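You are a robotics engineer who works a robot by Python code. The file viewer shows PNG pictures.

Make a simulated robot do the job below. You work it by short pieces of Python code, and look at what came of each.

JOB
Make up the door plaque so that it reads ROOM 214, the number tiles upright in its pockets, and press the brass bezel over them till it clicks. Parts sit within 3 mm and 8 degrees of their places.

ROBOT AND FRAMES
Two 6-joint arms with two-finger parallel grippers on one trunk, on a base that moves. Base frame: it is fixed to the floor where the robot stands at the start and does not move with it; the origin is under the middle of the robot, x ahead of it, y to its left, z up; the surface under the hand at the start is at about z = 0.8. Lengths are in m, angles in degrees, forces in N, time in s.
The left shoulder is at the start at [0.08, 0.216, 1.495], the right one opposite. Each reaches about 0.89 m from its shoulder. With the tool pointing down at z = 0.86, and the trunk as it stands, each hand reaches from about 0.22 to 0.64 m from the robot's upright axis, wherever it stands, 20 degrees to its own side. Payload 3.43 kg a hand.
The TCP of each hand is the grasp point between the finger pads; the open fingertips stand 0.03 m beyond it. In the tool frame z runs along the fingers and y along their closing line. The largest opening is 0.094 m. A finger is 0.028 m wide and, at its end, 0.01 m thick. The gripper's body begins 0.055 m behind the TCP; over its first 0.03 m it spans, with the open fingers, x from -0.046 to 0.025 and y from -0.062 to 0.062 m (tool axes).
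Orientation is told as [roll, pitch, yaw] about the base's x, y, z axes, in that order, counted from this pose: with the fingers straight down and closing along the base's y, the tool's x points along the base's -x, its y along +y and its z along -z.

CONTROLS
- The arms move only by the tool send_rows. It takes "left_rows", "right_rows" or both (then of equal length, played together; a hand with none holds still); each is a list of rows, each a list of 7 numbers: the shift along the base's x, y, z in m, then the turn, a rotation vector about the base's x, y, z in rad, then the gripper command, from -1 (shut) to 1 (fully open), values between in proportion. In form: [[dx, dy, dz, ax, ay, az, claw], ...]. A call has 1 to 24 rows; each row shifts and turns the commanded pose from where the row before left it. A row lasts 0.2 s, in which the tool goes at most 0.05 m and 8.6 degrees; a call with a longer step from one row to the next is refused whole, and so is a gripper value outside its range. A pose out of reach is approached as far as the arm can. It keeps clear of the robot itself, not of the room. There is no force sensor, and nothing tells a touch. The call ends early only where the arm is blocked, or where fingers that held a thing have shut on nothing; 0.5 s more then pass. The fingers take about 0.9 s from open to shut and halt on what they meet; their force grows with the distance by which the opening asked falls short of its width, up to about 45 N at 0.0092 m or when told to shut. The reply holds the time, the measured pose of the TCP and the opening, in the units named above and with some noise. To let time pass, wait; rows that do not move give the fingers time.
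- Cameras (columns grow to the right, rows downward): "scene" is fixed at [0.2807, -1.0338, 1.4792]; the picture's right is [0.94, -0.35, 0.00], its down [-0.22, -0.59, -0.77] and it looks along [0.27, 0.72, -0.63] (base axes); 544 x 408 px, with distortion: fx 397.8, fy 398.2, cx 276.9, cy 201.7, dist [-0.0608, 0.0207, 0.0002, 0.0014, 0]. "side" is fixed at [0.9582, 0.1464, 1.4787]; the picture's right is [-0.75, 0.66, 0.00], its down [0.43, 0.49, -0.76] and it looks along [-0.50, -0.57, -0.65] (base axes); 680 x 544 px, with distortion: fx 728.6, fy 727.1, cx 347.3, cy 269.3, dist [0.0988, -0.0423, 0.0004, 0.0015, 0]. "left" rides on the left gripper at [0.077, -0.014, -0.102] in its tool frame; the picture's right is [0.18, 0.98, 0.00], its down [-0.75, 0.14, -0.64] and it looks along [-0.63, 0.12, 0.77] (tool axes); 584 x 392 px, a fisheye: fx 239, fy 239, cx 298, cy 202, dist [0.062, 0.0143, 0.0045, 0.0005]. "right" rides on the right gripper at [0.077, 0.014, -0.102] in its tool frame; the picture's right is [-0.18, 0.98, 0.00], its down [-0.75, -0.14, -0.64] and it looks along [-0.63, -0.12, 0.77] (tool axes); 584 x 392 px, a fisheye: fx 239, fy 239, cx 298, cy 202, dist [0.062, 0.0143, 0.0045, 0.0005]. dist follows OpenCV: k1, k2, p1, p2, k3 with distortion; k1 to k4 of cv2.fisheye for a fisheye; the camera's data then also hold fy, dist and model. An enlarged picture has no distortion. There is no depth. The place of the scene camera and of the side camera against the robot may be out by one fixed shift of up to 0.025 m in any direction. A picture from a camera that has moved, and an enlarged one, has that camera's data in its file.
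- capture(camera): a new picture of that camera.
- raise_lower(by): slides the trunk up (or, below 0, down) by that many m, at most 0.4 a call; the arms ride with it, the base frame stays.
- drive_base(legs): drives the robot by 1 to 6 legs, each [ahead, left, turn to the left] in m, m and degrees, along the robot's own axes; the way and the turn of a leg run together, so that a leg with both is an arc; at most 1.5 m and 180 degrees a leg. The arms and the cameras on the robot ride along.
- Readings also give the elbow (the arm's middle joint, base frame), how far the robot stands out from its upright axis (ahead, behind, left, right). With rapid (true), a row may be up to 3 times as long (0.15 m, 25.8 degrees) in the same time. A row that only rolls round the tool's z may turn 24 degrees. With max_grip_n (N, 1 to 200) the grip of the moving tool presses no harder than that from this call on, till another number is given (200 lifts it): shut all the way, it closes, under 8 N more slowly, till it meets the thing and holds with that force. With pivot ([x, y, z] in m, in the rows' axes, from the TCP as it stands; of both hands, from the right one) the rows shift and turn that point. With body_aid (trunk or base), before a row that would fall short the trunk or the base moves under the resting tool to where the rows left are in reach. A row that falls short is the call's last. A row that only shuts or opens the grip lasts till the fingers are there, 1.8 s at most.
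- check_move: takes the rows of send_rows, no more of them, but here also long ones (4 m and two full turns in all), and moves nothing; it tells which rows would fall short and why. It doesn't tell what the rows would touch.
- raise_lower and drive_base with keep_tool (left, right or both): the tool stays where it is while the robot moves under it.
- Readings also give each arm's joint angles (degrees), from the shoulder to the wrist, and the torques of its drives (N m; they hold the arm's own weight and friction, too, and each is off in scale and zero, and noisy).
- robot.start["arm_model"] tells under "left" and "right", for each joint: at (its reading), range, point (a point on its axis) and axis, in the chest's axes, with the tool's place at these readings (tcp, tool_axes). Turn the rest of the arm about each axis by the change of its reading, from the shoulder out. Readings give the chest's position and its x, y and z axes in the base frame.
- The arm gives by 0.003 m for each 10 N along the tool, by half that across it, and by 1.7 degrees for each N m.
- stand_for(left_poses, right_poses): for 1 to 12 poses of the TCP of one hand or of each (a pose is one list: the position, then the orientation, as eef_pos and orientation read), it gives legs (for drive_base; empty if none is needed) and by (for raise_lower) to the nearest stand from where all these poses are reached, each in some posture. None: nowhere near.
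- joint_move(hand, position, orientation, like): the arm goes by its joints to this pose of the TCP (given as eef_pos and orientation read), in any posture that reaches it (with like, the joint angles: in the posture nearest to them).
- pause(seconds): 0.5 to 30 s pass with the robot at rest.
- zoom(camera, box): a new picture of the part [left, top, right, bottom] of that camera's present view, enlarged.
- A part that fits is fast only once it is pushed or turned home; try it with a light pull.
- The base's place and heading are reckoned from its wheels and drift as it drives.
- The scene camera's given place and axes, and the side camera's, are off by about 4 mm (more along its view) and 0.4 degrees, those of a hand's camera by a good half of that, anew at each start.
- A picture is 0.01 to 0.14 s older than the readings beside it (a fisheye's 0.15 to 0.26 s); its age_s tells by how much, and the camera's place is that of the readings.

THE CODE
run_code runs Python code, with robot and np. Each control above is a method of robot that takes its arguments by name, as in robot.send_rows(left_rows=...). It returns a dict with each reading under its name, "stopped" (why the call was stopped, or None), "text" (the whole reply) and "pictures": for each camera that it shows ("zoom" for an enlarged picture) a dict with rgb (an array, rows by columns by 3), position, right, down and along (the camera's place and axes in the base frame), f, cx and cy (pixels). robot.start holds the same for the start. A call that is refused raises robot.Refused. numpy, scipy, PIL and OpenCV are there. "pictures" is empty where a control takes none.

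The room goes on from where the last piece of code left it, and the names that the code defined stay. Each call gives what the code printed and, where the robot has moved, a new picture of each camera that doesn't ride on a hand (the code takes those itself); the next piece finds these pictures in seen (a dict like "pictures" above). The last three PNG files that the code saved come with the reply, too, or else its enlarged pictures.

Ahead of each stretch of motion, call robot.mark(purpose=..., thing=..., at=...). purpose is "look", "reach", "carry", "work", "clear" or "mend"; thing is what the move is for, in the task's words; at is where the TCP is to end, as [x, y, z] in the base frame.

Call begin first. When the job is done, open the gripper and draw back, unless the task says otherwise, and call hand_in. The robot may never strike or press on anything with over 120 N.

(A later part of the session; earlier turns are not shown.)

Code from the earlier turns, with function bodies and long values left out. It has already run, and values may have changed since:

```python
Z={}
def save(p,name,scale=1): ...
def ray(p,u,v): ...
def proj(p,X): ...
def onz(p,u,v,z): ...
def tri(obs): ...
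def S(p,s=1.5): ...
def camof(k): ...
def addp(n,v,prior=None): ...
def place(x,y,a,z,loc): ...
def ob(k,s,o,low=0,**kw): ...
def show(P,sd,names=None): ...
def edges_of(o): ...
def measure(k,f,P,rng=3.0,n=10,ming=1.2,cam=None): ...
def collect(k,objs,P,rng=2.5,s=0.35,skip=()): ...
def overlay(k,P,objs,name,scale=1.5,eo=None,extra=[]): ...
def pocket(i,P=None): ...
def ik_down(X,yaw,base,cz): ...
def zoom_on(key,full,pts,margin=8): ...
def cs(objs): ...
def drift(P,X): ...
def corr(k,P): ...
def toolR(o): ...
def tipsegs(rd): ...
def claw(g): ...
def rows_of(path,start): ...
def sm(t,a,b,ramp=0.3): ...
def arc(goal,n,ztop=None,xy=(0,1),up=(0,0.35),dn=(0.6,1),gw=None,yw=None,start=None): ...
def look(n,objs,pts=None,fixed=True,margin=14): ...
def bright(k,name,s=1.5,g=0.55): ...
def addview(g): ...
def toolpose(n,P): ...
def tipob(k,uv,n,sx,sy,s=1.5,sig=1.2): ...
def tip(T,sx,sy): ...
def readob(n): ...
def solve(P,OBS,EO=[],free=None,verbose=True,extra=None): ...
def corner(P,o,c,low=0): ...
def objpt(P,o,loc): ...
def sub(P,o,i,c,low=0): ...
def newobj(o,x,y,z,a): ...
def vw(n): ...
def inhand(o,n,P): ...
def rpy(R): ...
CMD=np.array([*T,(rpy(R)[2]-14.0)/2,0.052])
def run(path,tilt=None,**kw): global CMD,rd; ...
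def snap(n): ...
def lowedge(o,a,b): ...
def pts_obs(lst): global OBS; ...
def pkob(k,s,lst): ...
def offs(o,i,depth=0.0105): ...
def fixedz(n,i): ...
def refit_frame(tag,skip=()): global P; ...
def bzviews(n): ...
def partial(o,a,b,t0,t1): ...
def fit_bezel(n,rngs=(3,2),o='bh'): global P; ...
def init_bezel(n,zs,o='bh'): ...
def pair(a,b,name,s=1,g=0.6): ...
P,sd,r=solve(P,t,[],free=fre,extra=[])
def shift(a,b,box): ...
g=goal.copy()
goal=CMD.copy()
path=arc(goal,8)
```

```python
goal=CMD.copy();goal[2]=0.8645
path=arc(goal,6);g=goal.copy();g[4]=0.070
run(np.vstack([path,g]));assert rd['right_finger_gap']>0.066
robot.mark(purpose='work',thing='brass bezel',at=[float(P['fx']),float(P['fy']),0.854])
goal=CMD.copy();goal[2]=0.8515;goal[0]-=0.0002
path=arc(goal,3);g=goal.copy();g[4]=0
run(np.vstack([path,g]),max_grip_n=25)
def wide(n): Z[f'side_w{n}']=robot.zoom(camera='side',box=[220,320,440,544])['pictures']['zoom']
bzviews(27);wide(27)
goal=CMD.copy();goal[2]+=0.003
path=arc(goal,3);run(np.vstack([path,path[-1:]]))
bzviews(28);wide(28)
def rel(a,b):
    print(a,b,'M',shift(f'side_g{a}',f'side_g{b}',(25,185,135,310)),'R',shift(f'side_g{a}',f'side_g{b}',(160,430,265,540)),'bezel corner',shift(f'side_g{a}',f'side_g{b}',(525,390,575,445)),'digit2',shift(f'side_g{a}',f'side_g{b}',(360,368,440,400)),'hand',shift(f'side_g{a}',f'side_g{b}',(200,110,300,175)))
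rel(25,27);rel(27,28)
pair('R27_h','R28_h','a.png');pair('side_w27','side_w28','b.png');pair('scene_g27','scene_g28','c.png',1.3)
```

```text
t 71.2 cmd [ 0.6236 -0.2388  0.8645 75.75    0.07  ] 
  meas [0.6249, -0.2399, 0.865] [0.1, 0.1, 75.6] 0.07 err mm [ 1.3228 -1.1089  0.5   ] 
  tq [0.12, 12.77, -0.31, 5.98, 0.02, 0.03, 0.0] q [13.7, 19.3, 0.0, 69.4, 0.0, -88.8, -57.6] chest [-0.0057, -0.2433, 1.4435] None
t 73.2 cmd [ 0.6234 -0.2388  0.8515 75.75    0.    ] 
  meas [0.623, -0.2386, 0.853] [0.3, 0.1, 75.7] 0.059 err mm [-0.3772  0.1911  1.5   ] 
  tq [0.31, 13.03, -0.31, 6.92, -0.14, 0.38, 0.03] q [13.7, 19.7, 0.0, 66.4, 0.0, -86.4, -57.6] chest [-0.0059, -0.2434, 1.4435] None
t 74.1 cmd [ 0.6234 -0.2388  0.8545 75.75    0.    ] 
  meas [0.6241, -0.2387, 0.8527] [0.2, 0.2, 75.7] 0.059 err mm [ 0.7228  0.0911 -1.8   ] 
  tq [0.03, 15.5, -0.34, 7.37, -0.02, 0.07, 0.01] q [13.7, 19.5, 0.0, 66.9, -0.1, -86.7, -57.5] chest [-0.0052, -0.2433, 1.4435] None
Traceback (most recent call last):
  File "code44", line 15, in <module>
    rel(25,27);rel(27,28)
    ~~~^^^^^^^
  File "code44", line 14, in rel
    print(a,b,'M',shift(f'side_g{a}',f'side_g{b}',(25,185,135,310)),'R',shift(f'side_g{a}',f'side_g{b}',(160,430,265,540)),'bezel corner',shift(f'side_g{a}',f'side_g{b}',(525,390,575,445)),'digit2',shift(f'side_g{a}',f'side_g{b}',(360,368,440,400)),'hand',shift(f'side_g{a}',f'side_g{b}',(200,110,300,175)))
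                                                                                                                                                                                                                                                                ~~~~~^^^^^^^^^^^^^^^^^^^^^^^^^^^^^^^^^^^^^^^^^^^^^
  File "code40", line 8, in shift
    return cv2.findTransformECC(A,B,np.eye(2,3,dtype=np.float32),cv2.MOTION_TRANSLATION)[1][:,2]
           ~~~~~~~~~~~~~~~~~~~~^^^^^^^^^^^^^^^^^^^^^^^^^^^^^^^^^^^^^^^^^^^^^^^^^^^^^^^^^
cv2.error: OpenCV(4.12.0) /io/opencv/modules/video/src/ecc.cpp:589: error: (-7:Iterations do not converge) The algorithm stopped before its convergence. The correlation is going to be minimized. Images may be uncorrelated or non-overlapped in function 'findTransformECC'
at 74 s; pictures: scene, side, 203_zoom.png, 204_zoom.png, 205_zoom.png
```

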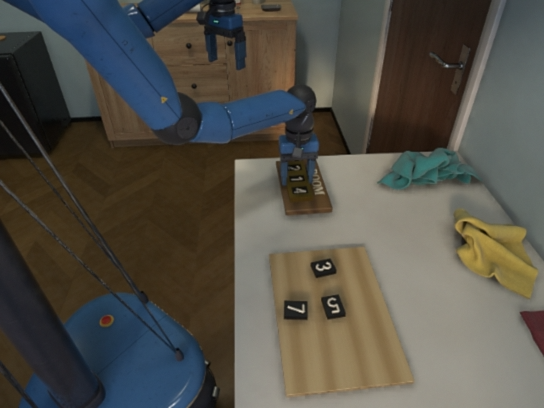

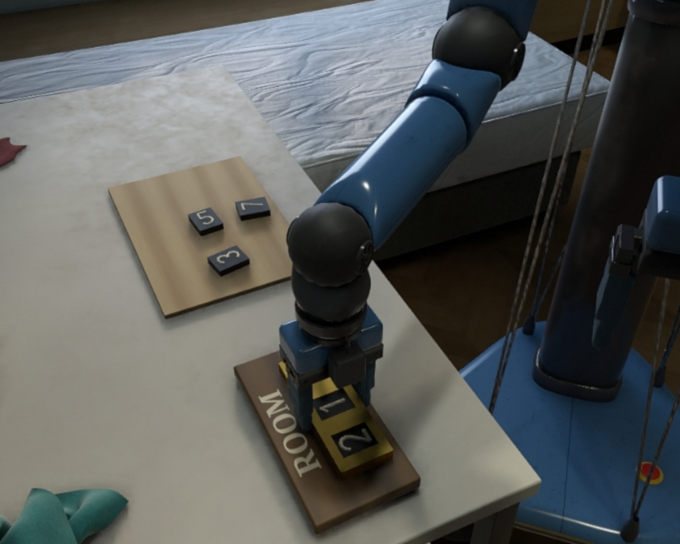

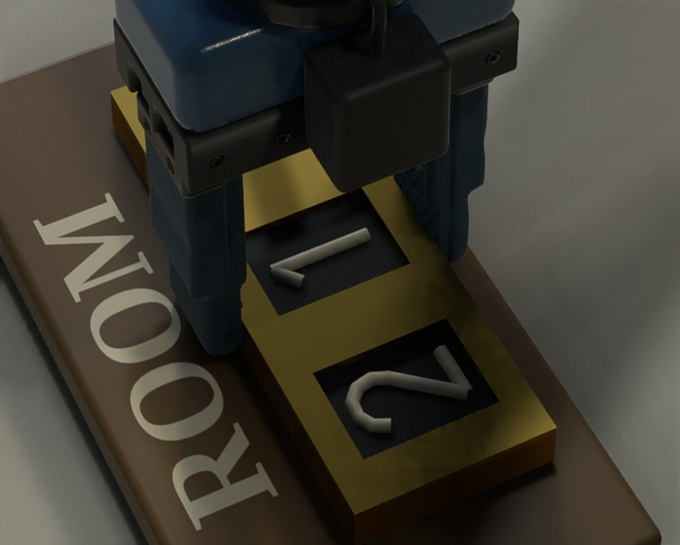

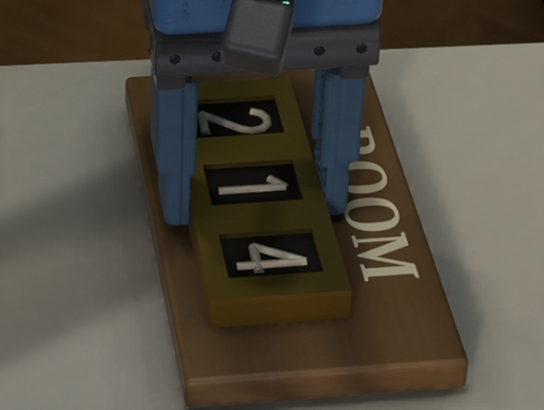

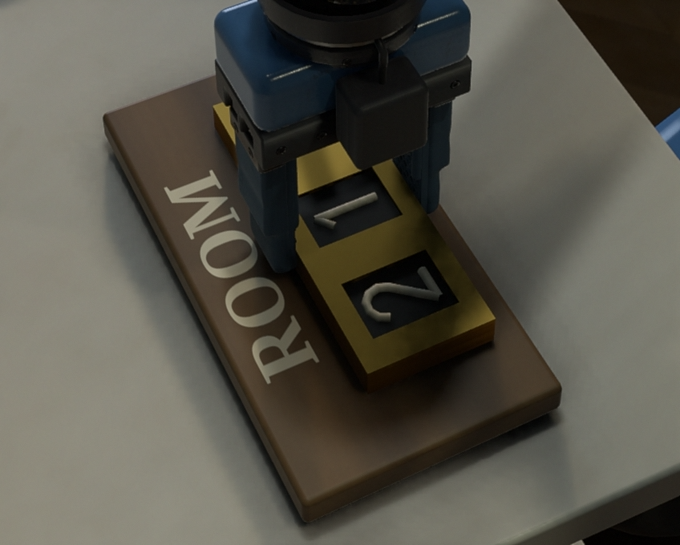

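```python
rel(27,28)
print('in hand: digit 4',shift('R27_h','R28_h',(185,180,335,295)),'M',shift('R27_h','R28_h',(15,235,128,375)))
pair('R27_h','R28_h','a.png');pair('side_w27','side_w28','b.png');pair('scene_g27','scene_g28','c.png',1.3)
```

```text
27 28 M [-1.2082 -1.0409] R [-1.2456 -0.7819] bezel corner [-1.0462 -1.2761] digit2 [-1.0576 -1.1037] hand [-2.7296 -0.4698]
in hand: digit 4 [ 0.1117 -0.0356] M [0.0501 0.0122]
at 74 s; pictures: a.png, b.png, c.png
```

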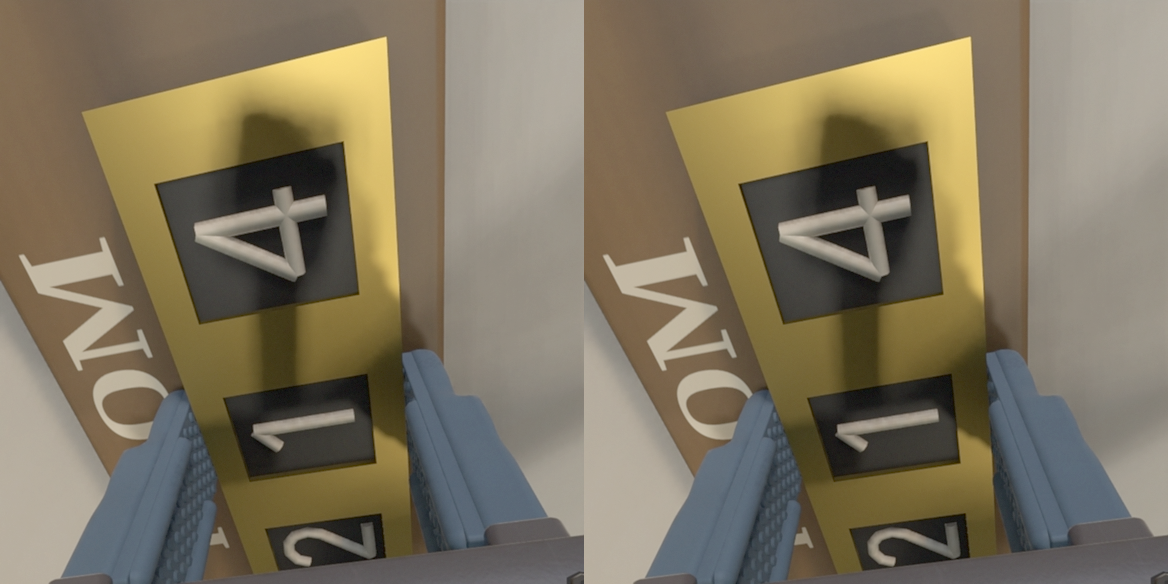

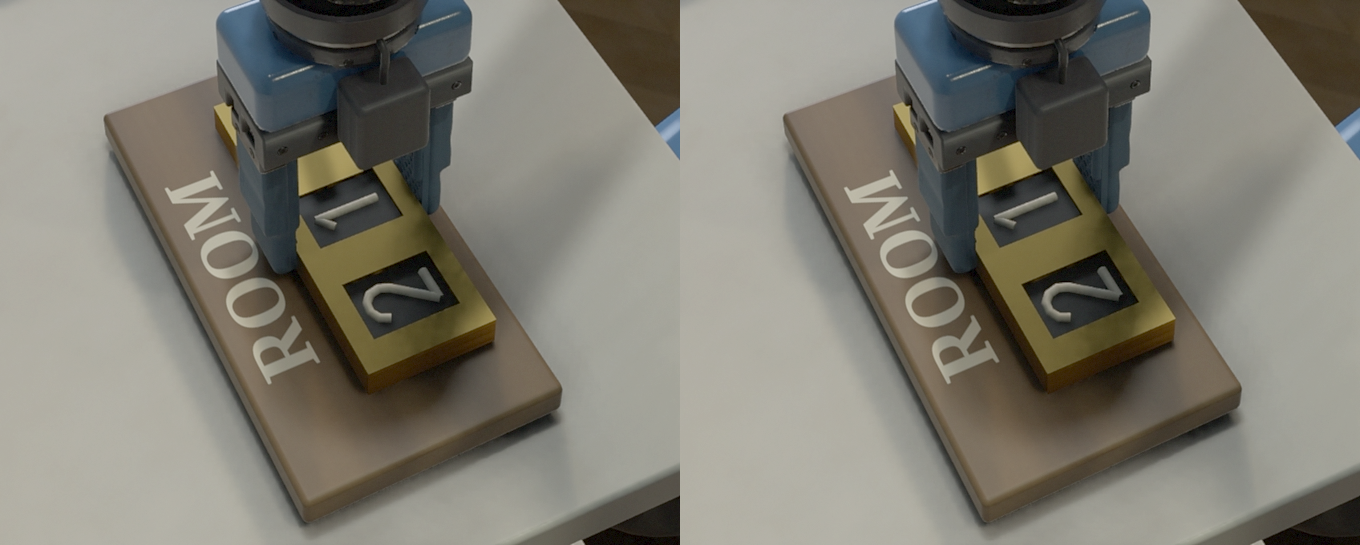

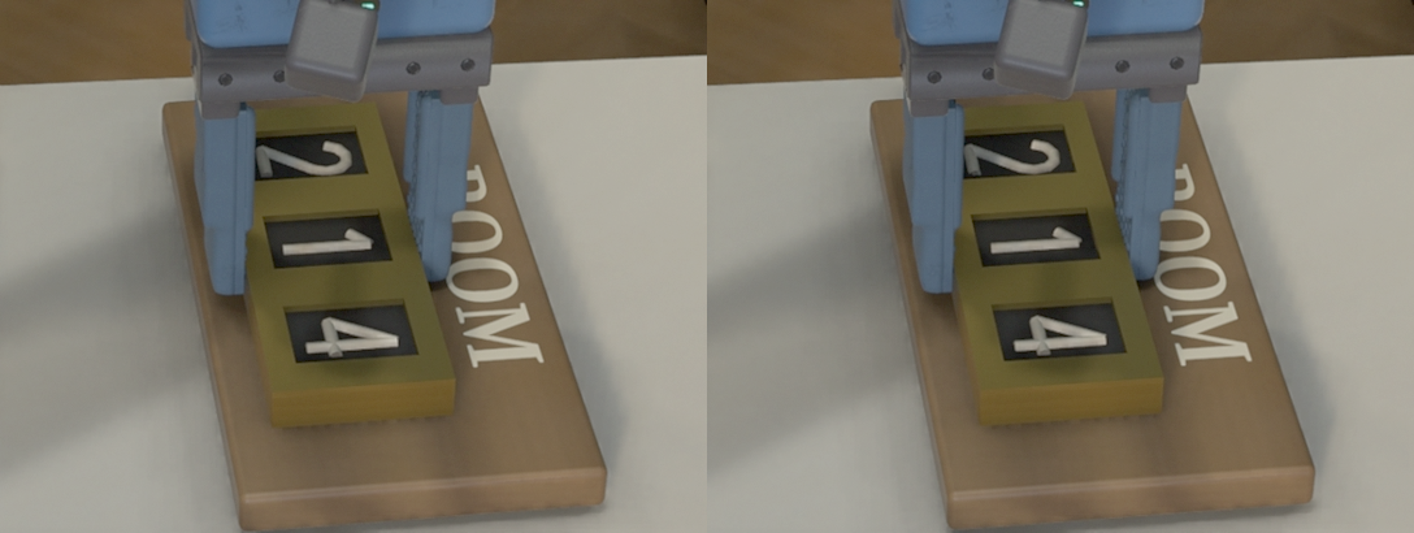

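```python
for nm,bs,bc in [('M',(25,185,135,310),(355,238,425,290)),('digit 2',(360,368,440,400),(225,105,276,132)),('bezel',(525,390,575,445),(325,275,360,305))]:
    s1=shift('side_g27','side_g28',bs);s2=shift('scene_g27','scene_g28',bc)
    X=pocket(0);J=np.array([np.r_[proj(corr('side_g27',P),X+e)[0]-proj(corr('side_g27',P),X)[0],proj(corr('scene_g27',P),X+e)[0]-proj(corr('scene_g27',P),X)[0]] for e in np.eye(3)*0.001]).T
    print(nm,s1,s2,'moved mm',np.linalg.lstsq(J,np.r_[s1,s2],rcond=None)[0])
```

```text
M [-1.2082 -1.0409] [ 0.8018 -1.065 ] moved mm [ 0.322 -0.139  0.606]
digit 2 [-1.0576 -1.1037] [ 0.6915 -1.2133] moved mm [ 0.2983 -0.0931  0.6603]
bezel [-1.0462 -1.2761] [ 0.8079 -1.5253] moved mm [ 0.3385 -0.0549  0.8046]
at 74 s; pictures: none, as the robot has not moved
```

```python
robot.mark(purpose='clear',thing='brass bezel',at=[0.53,-0.40,0.97])
goal=CMD.copy();goal[2]-=0.0035
path=arc(goal,3);g=goal.copy();g[4]=0.094
run(np.vstack([path,g]));assert rd['right_finger_gap']>0.08
goal=np.array([0.53,-0.40,0.97,CMD[3],0.094])
path=arc(goal,9,ztop=0.97,xy=(0.22,1),up=(0,0.8),dn=(0.9,1))
print(robot.check_move(right_rows=rows_of(path,CMD))['text'])
run(path)
bzviews(29);wide(29);P['bhx']+=0.0003
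d=fit_bezel(29,(3,2))
Z['side_tray_end']=robot.zoom(camera='side',box=[100,140,330,330])['pictures']['zoom']
print('plaque vs start px',shift('side_plaque','side_w29',(160,165,245,245)),shift('side_plaque','side_w29',(245,315,325,390)))
overlay('side_tray_end',P,'357','c.png');bright('side_w29','a.png',1.5,0.7)
```

```text
t 75.4 cmd [ 0.6234 -0.2388  0.851  75.75    0.094 ] 
  meas [0.6236, -0.2393, 0.851] [0.0, 0.2, 75.8] 0.0938 err mm [ 0.2228 -0.5089 -0.    ] 
  tq [-0.2, 12.69, -0.37, 6.49, -0.07, 0.07, 0.04] q [13.7, 19.6, 0.0, 66.6, -0.1, -86.2, -57.6] chest [-0.0059, -0.2431, 1.4435] None
every row is in reach
t 77.7 cmd [ 0.53  -0.4    0.97  75.75   0.094] 
  meas [0.5299, -0.4003, 0.9712] [-0.1, 0.1, 75.8] 0.0938 err mm [-0.1 -0.3  1.2] 
  tq [0.21, 8.19, -0.34, 5.82, -0.08, -0.01, -0.05] q [34.1, 1.7, 0.0, 111.8, -0.1, -113.5, -78.1] chest [-0.0058, -0.2432, 1.4435] None
rms 0.7436769058193738 44
rms 0.38166162040505347 44
bhx 624.2±0.0; bhy -238.6±0.0; bhz 831.4±0.0; bha -14.37±0.03; bhr0 -0.03±0.05; bhr1 0.01±0.11
bh lower edge centre - pocket: world mm [ 0.9611 -0.1478 -3.76  ] along up/left [0.97 0.1 ] yaw -0.02
top above frame top mm 11.040015507064794
plaque vs start px [-2.2556  1.7053] [-1.9453  1.8444]
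at 78 s; pictures: scene, side, b.png, c.png, a.png
```

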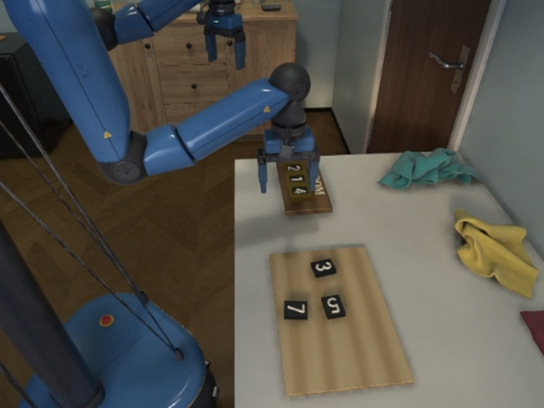

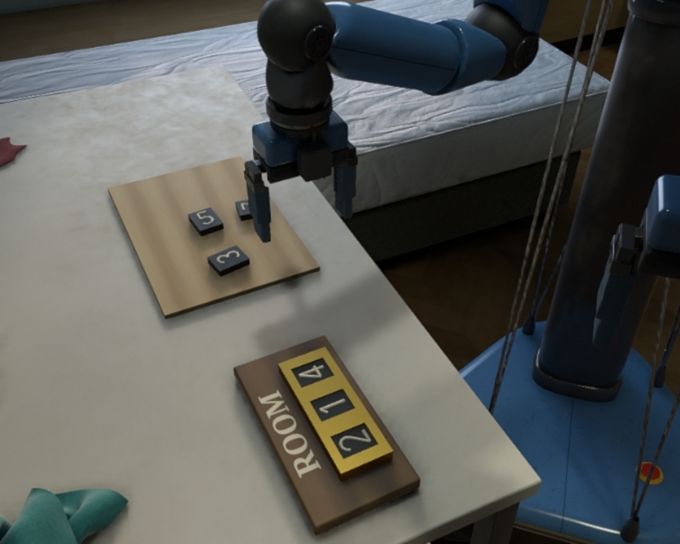

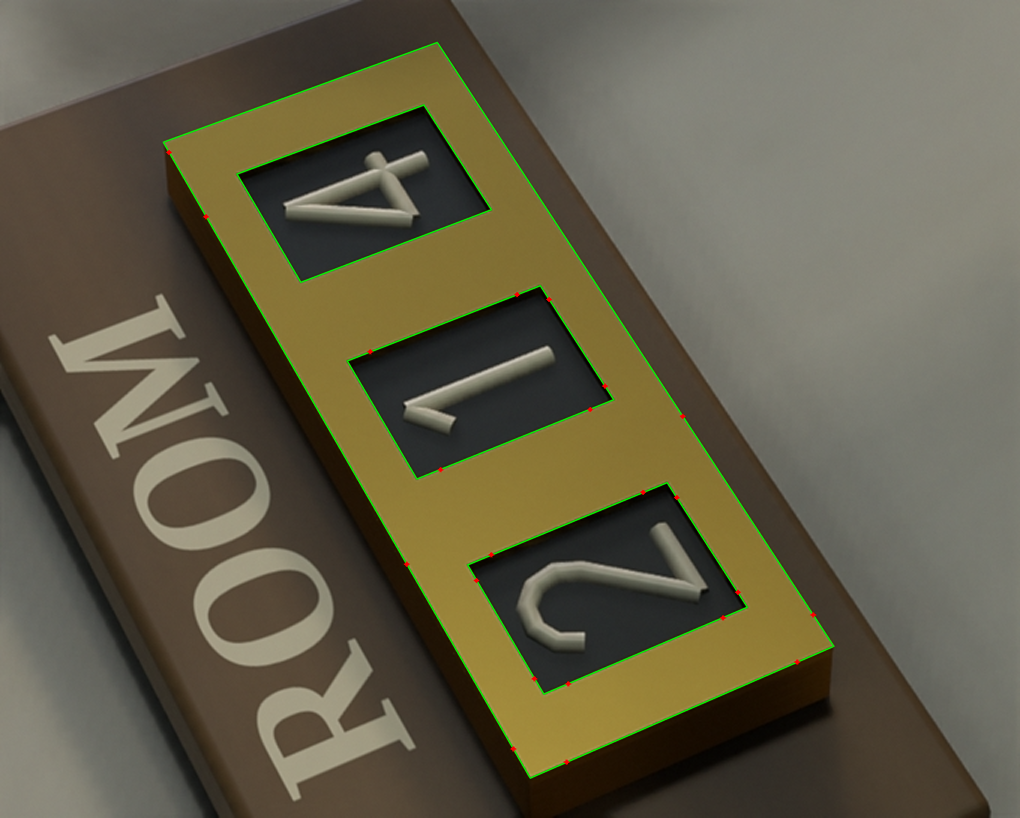

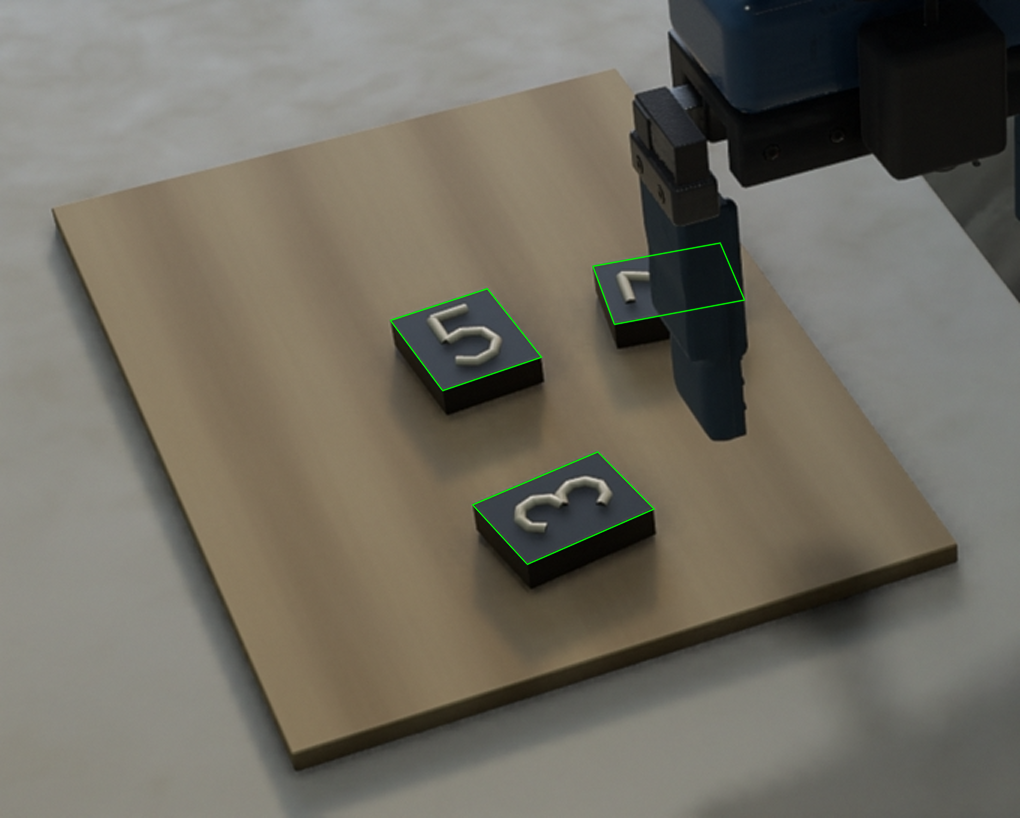

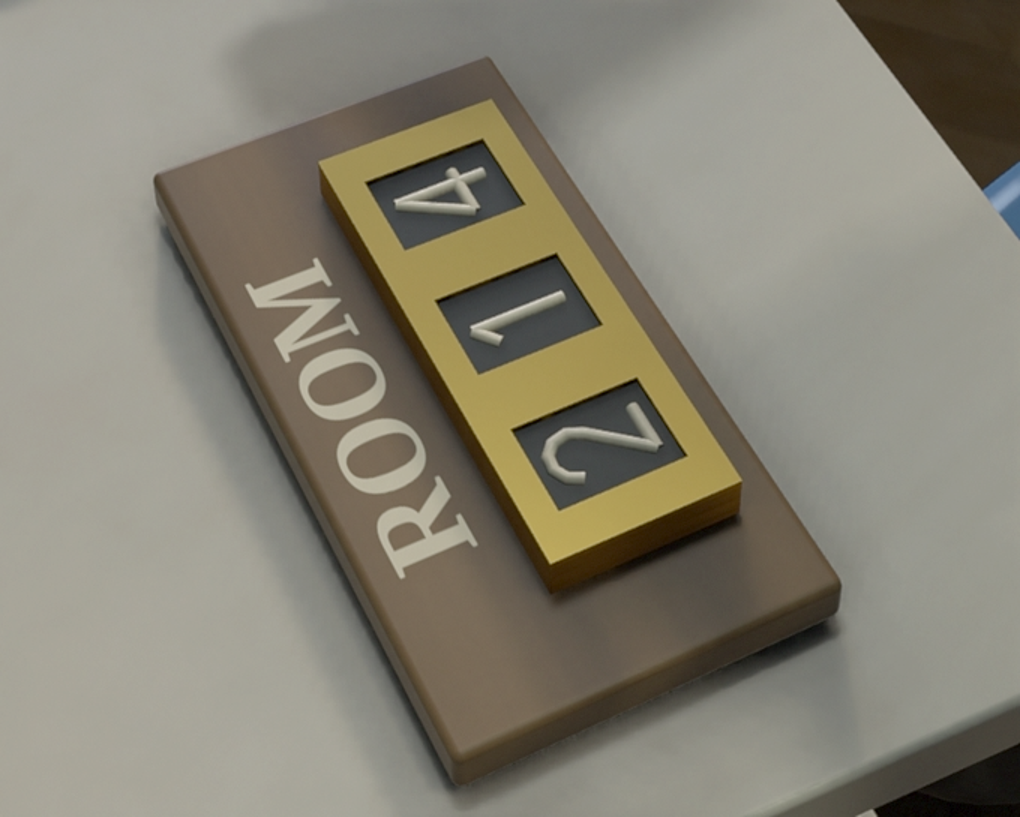

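Request:
hand_in()

```text
Handed in.
```

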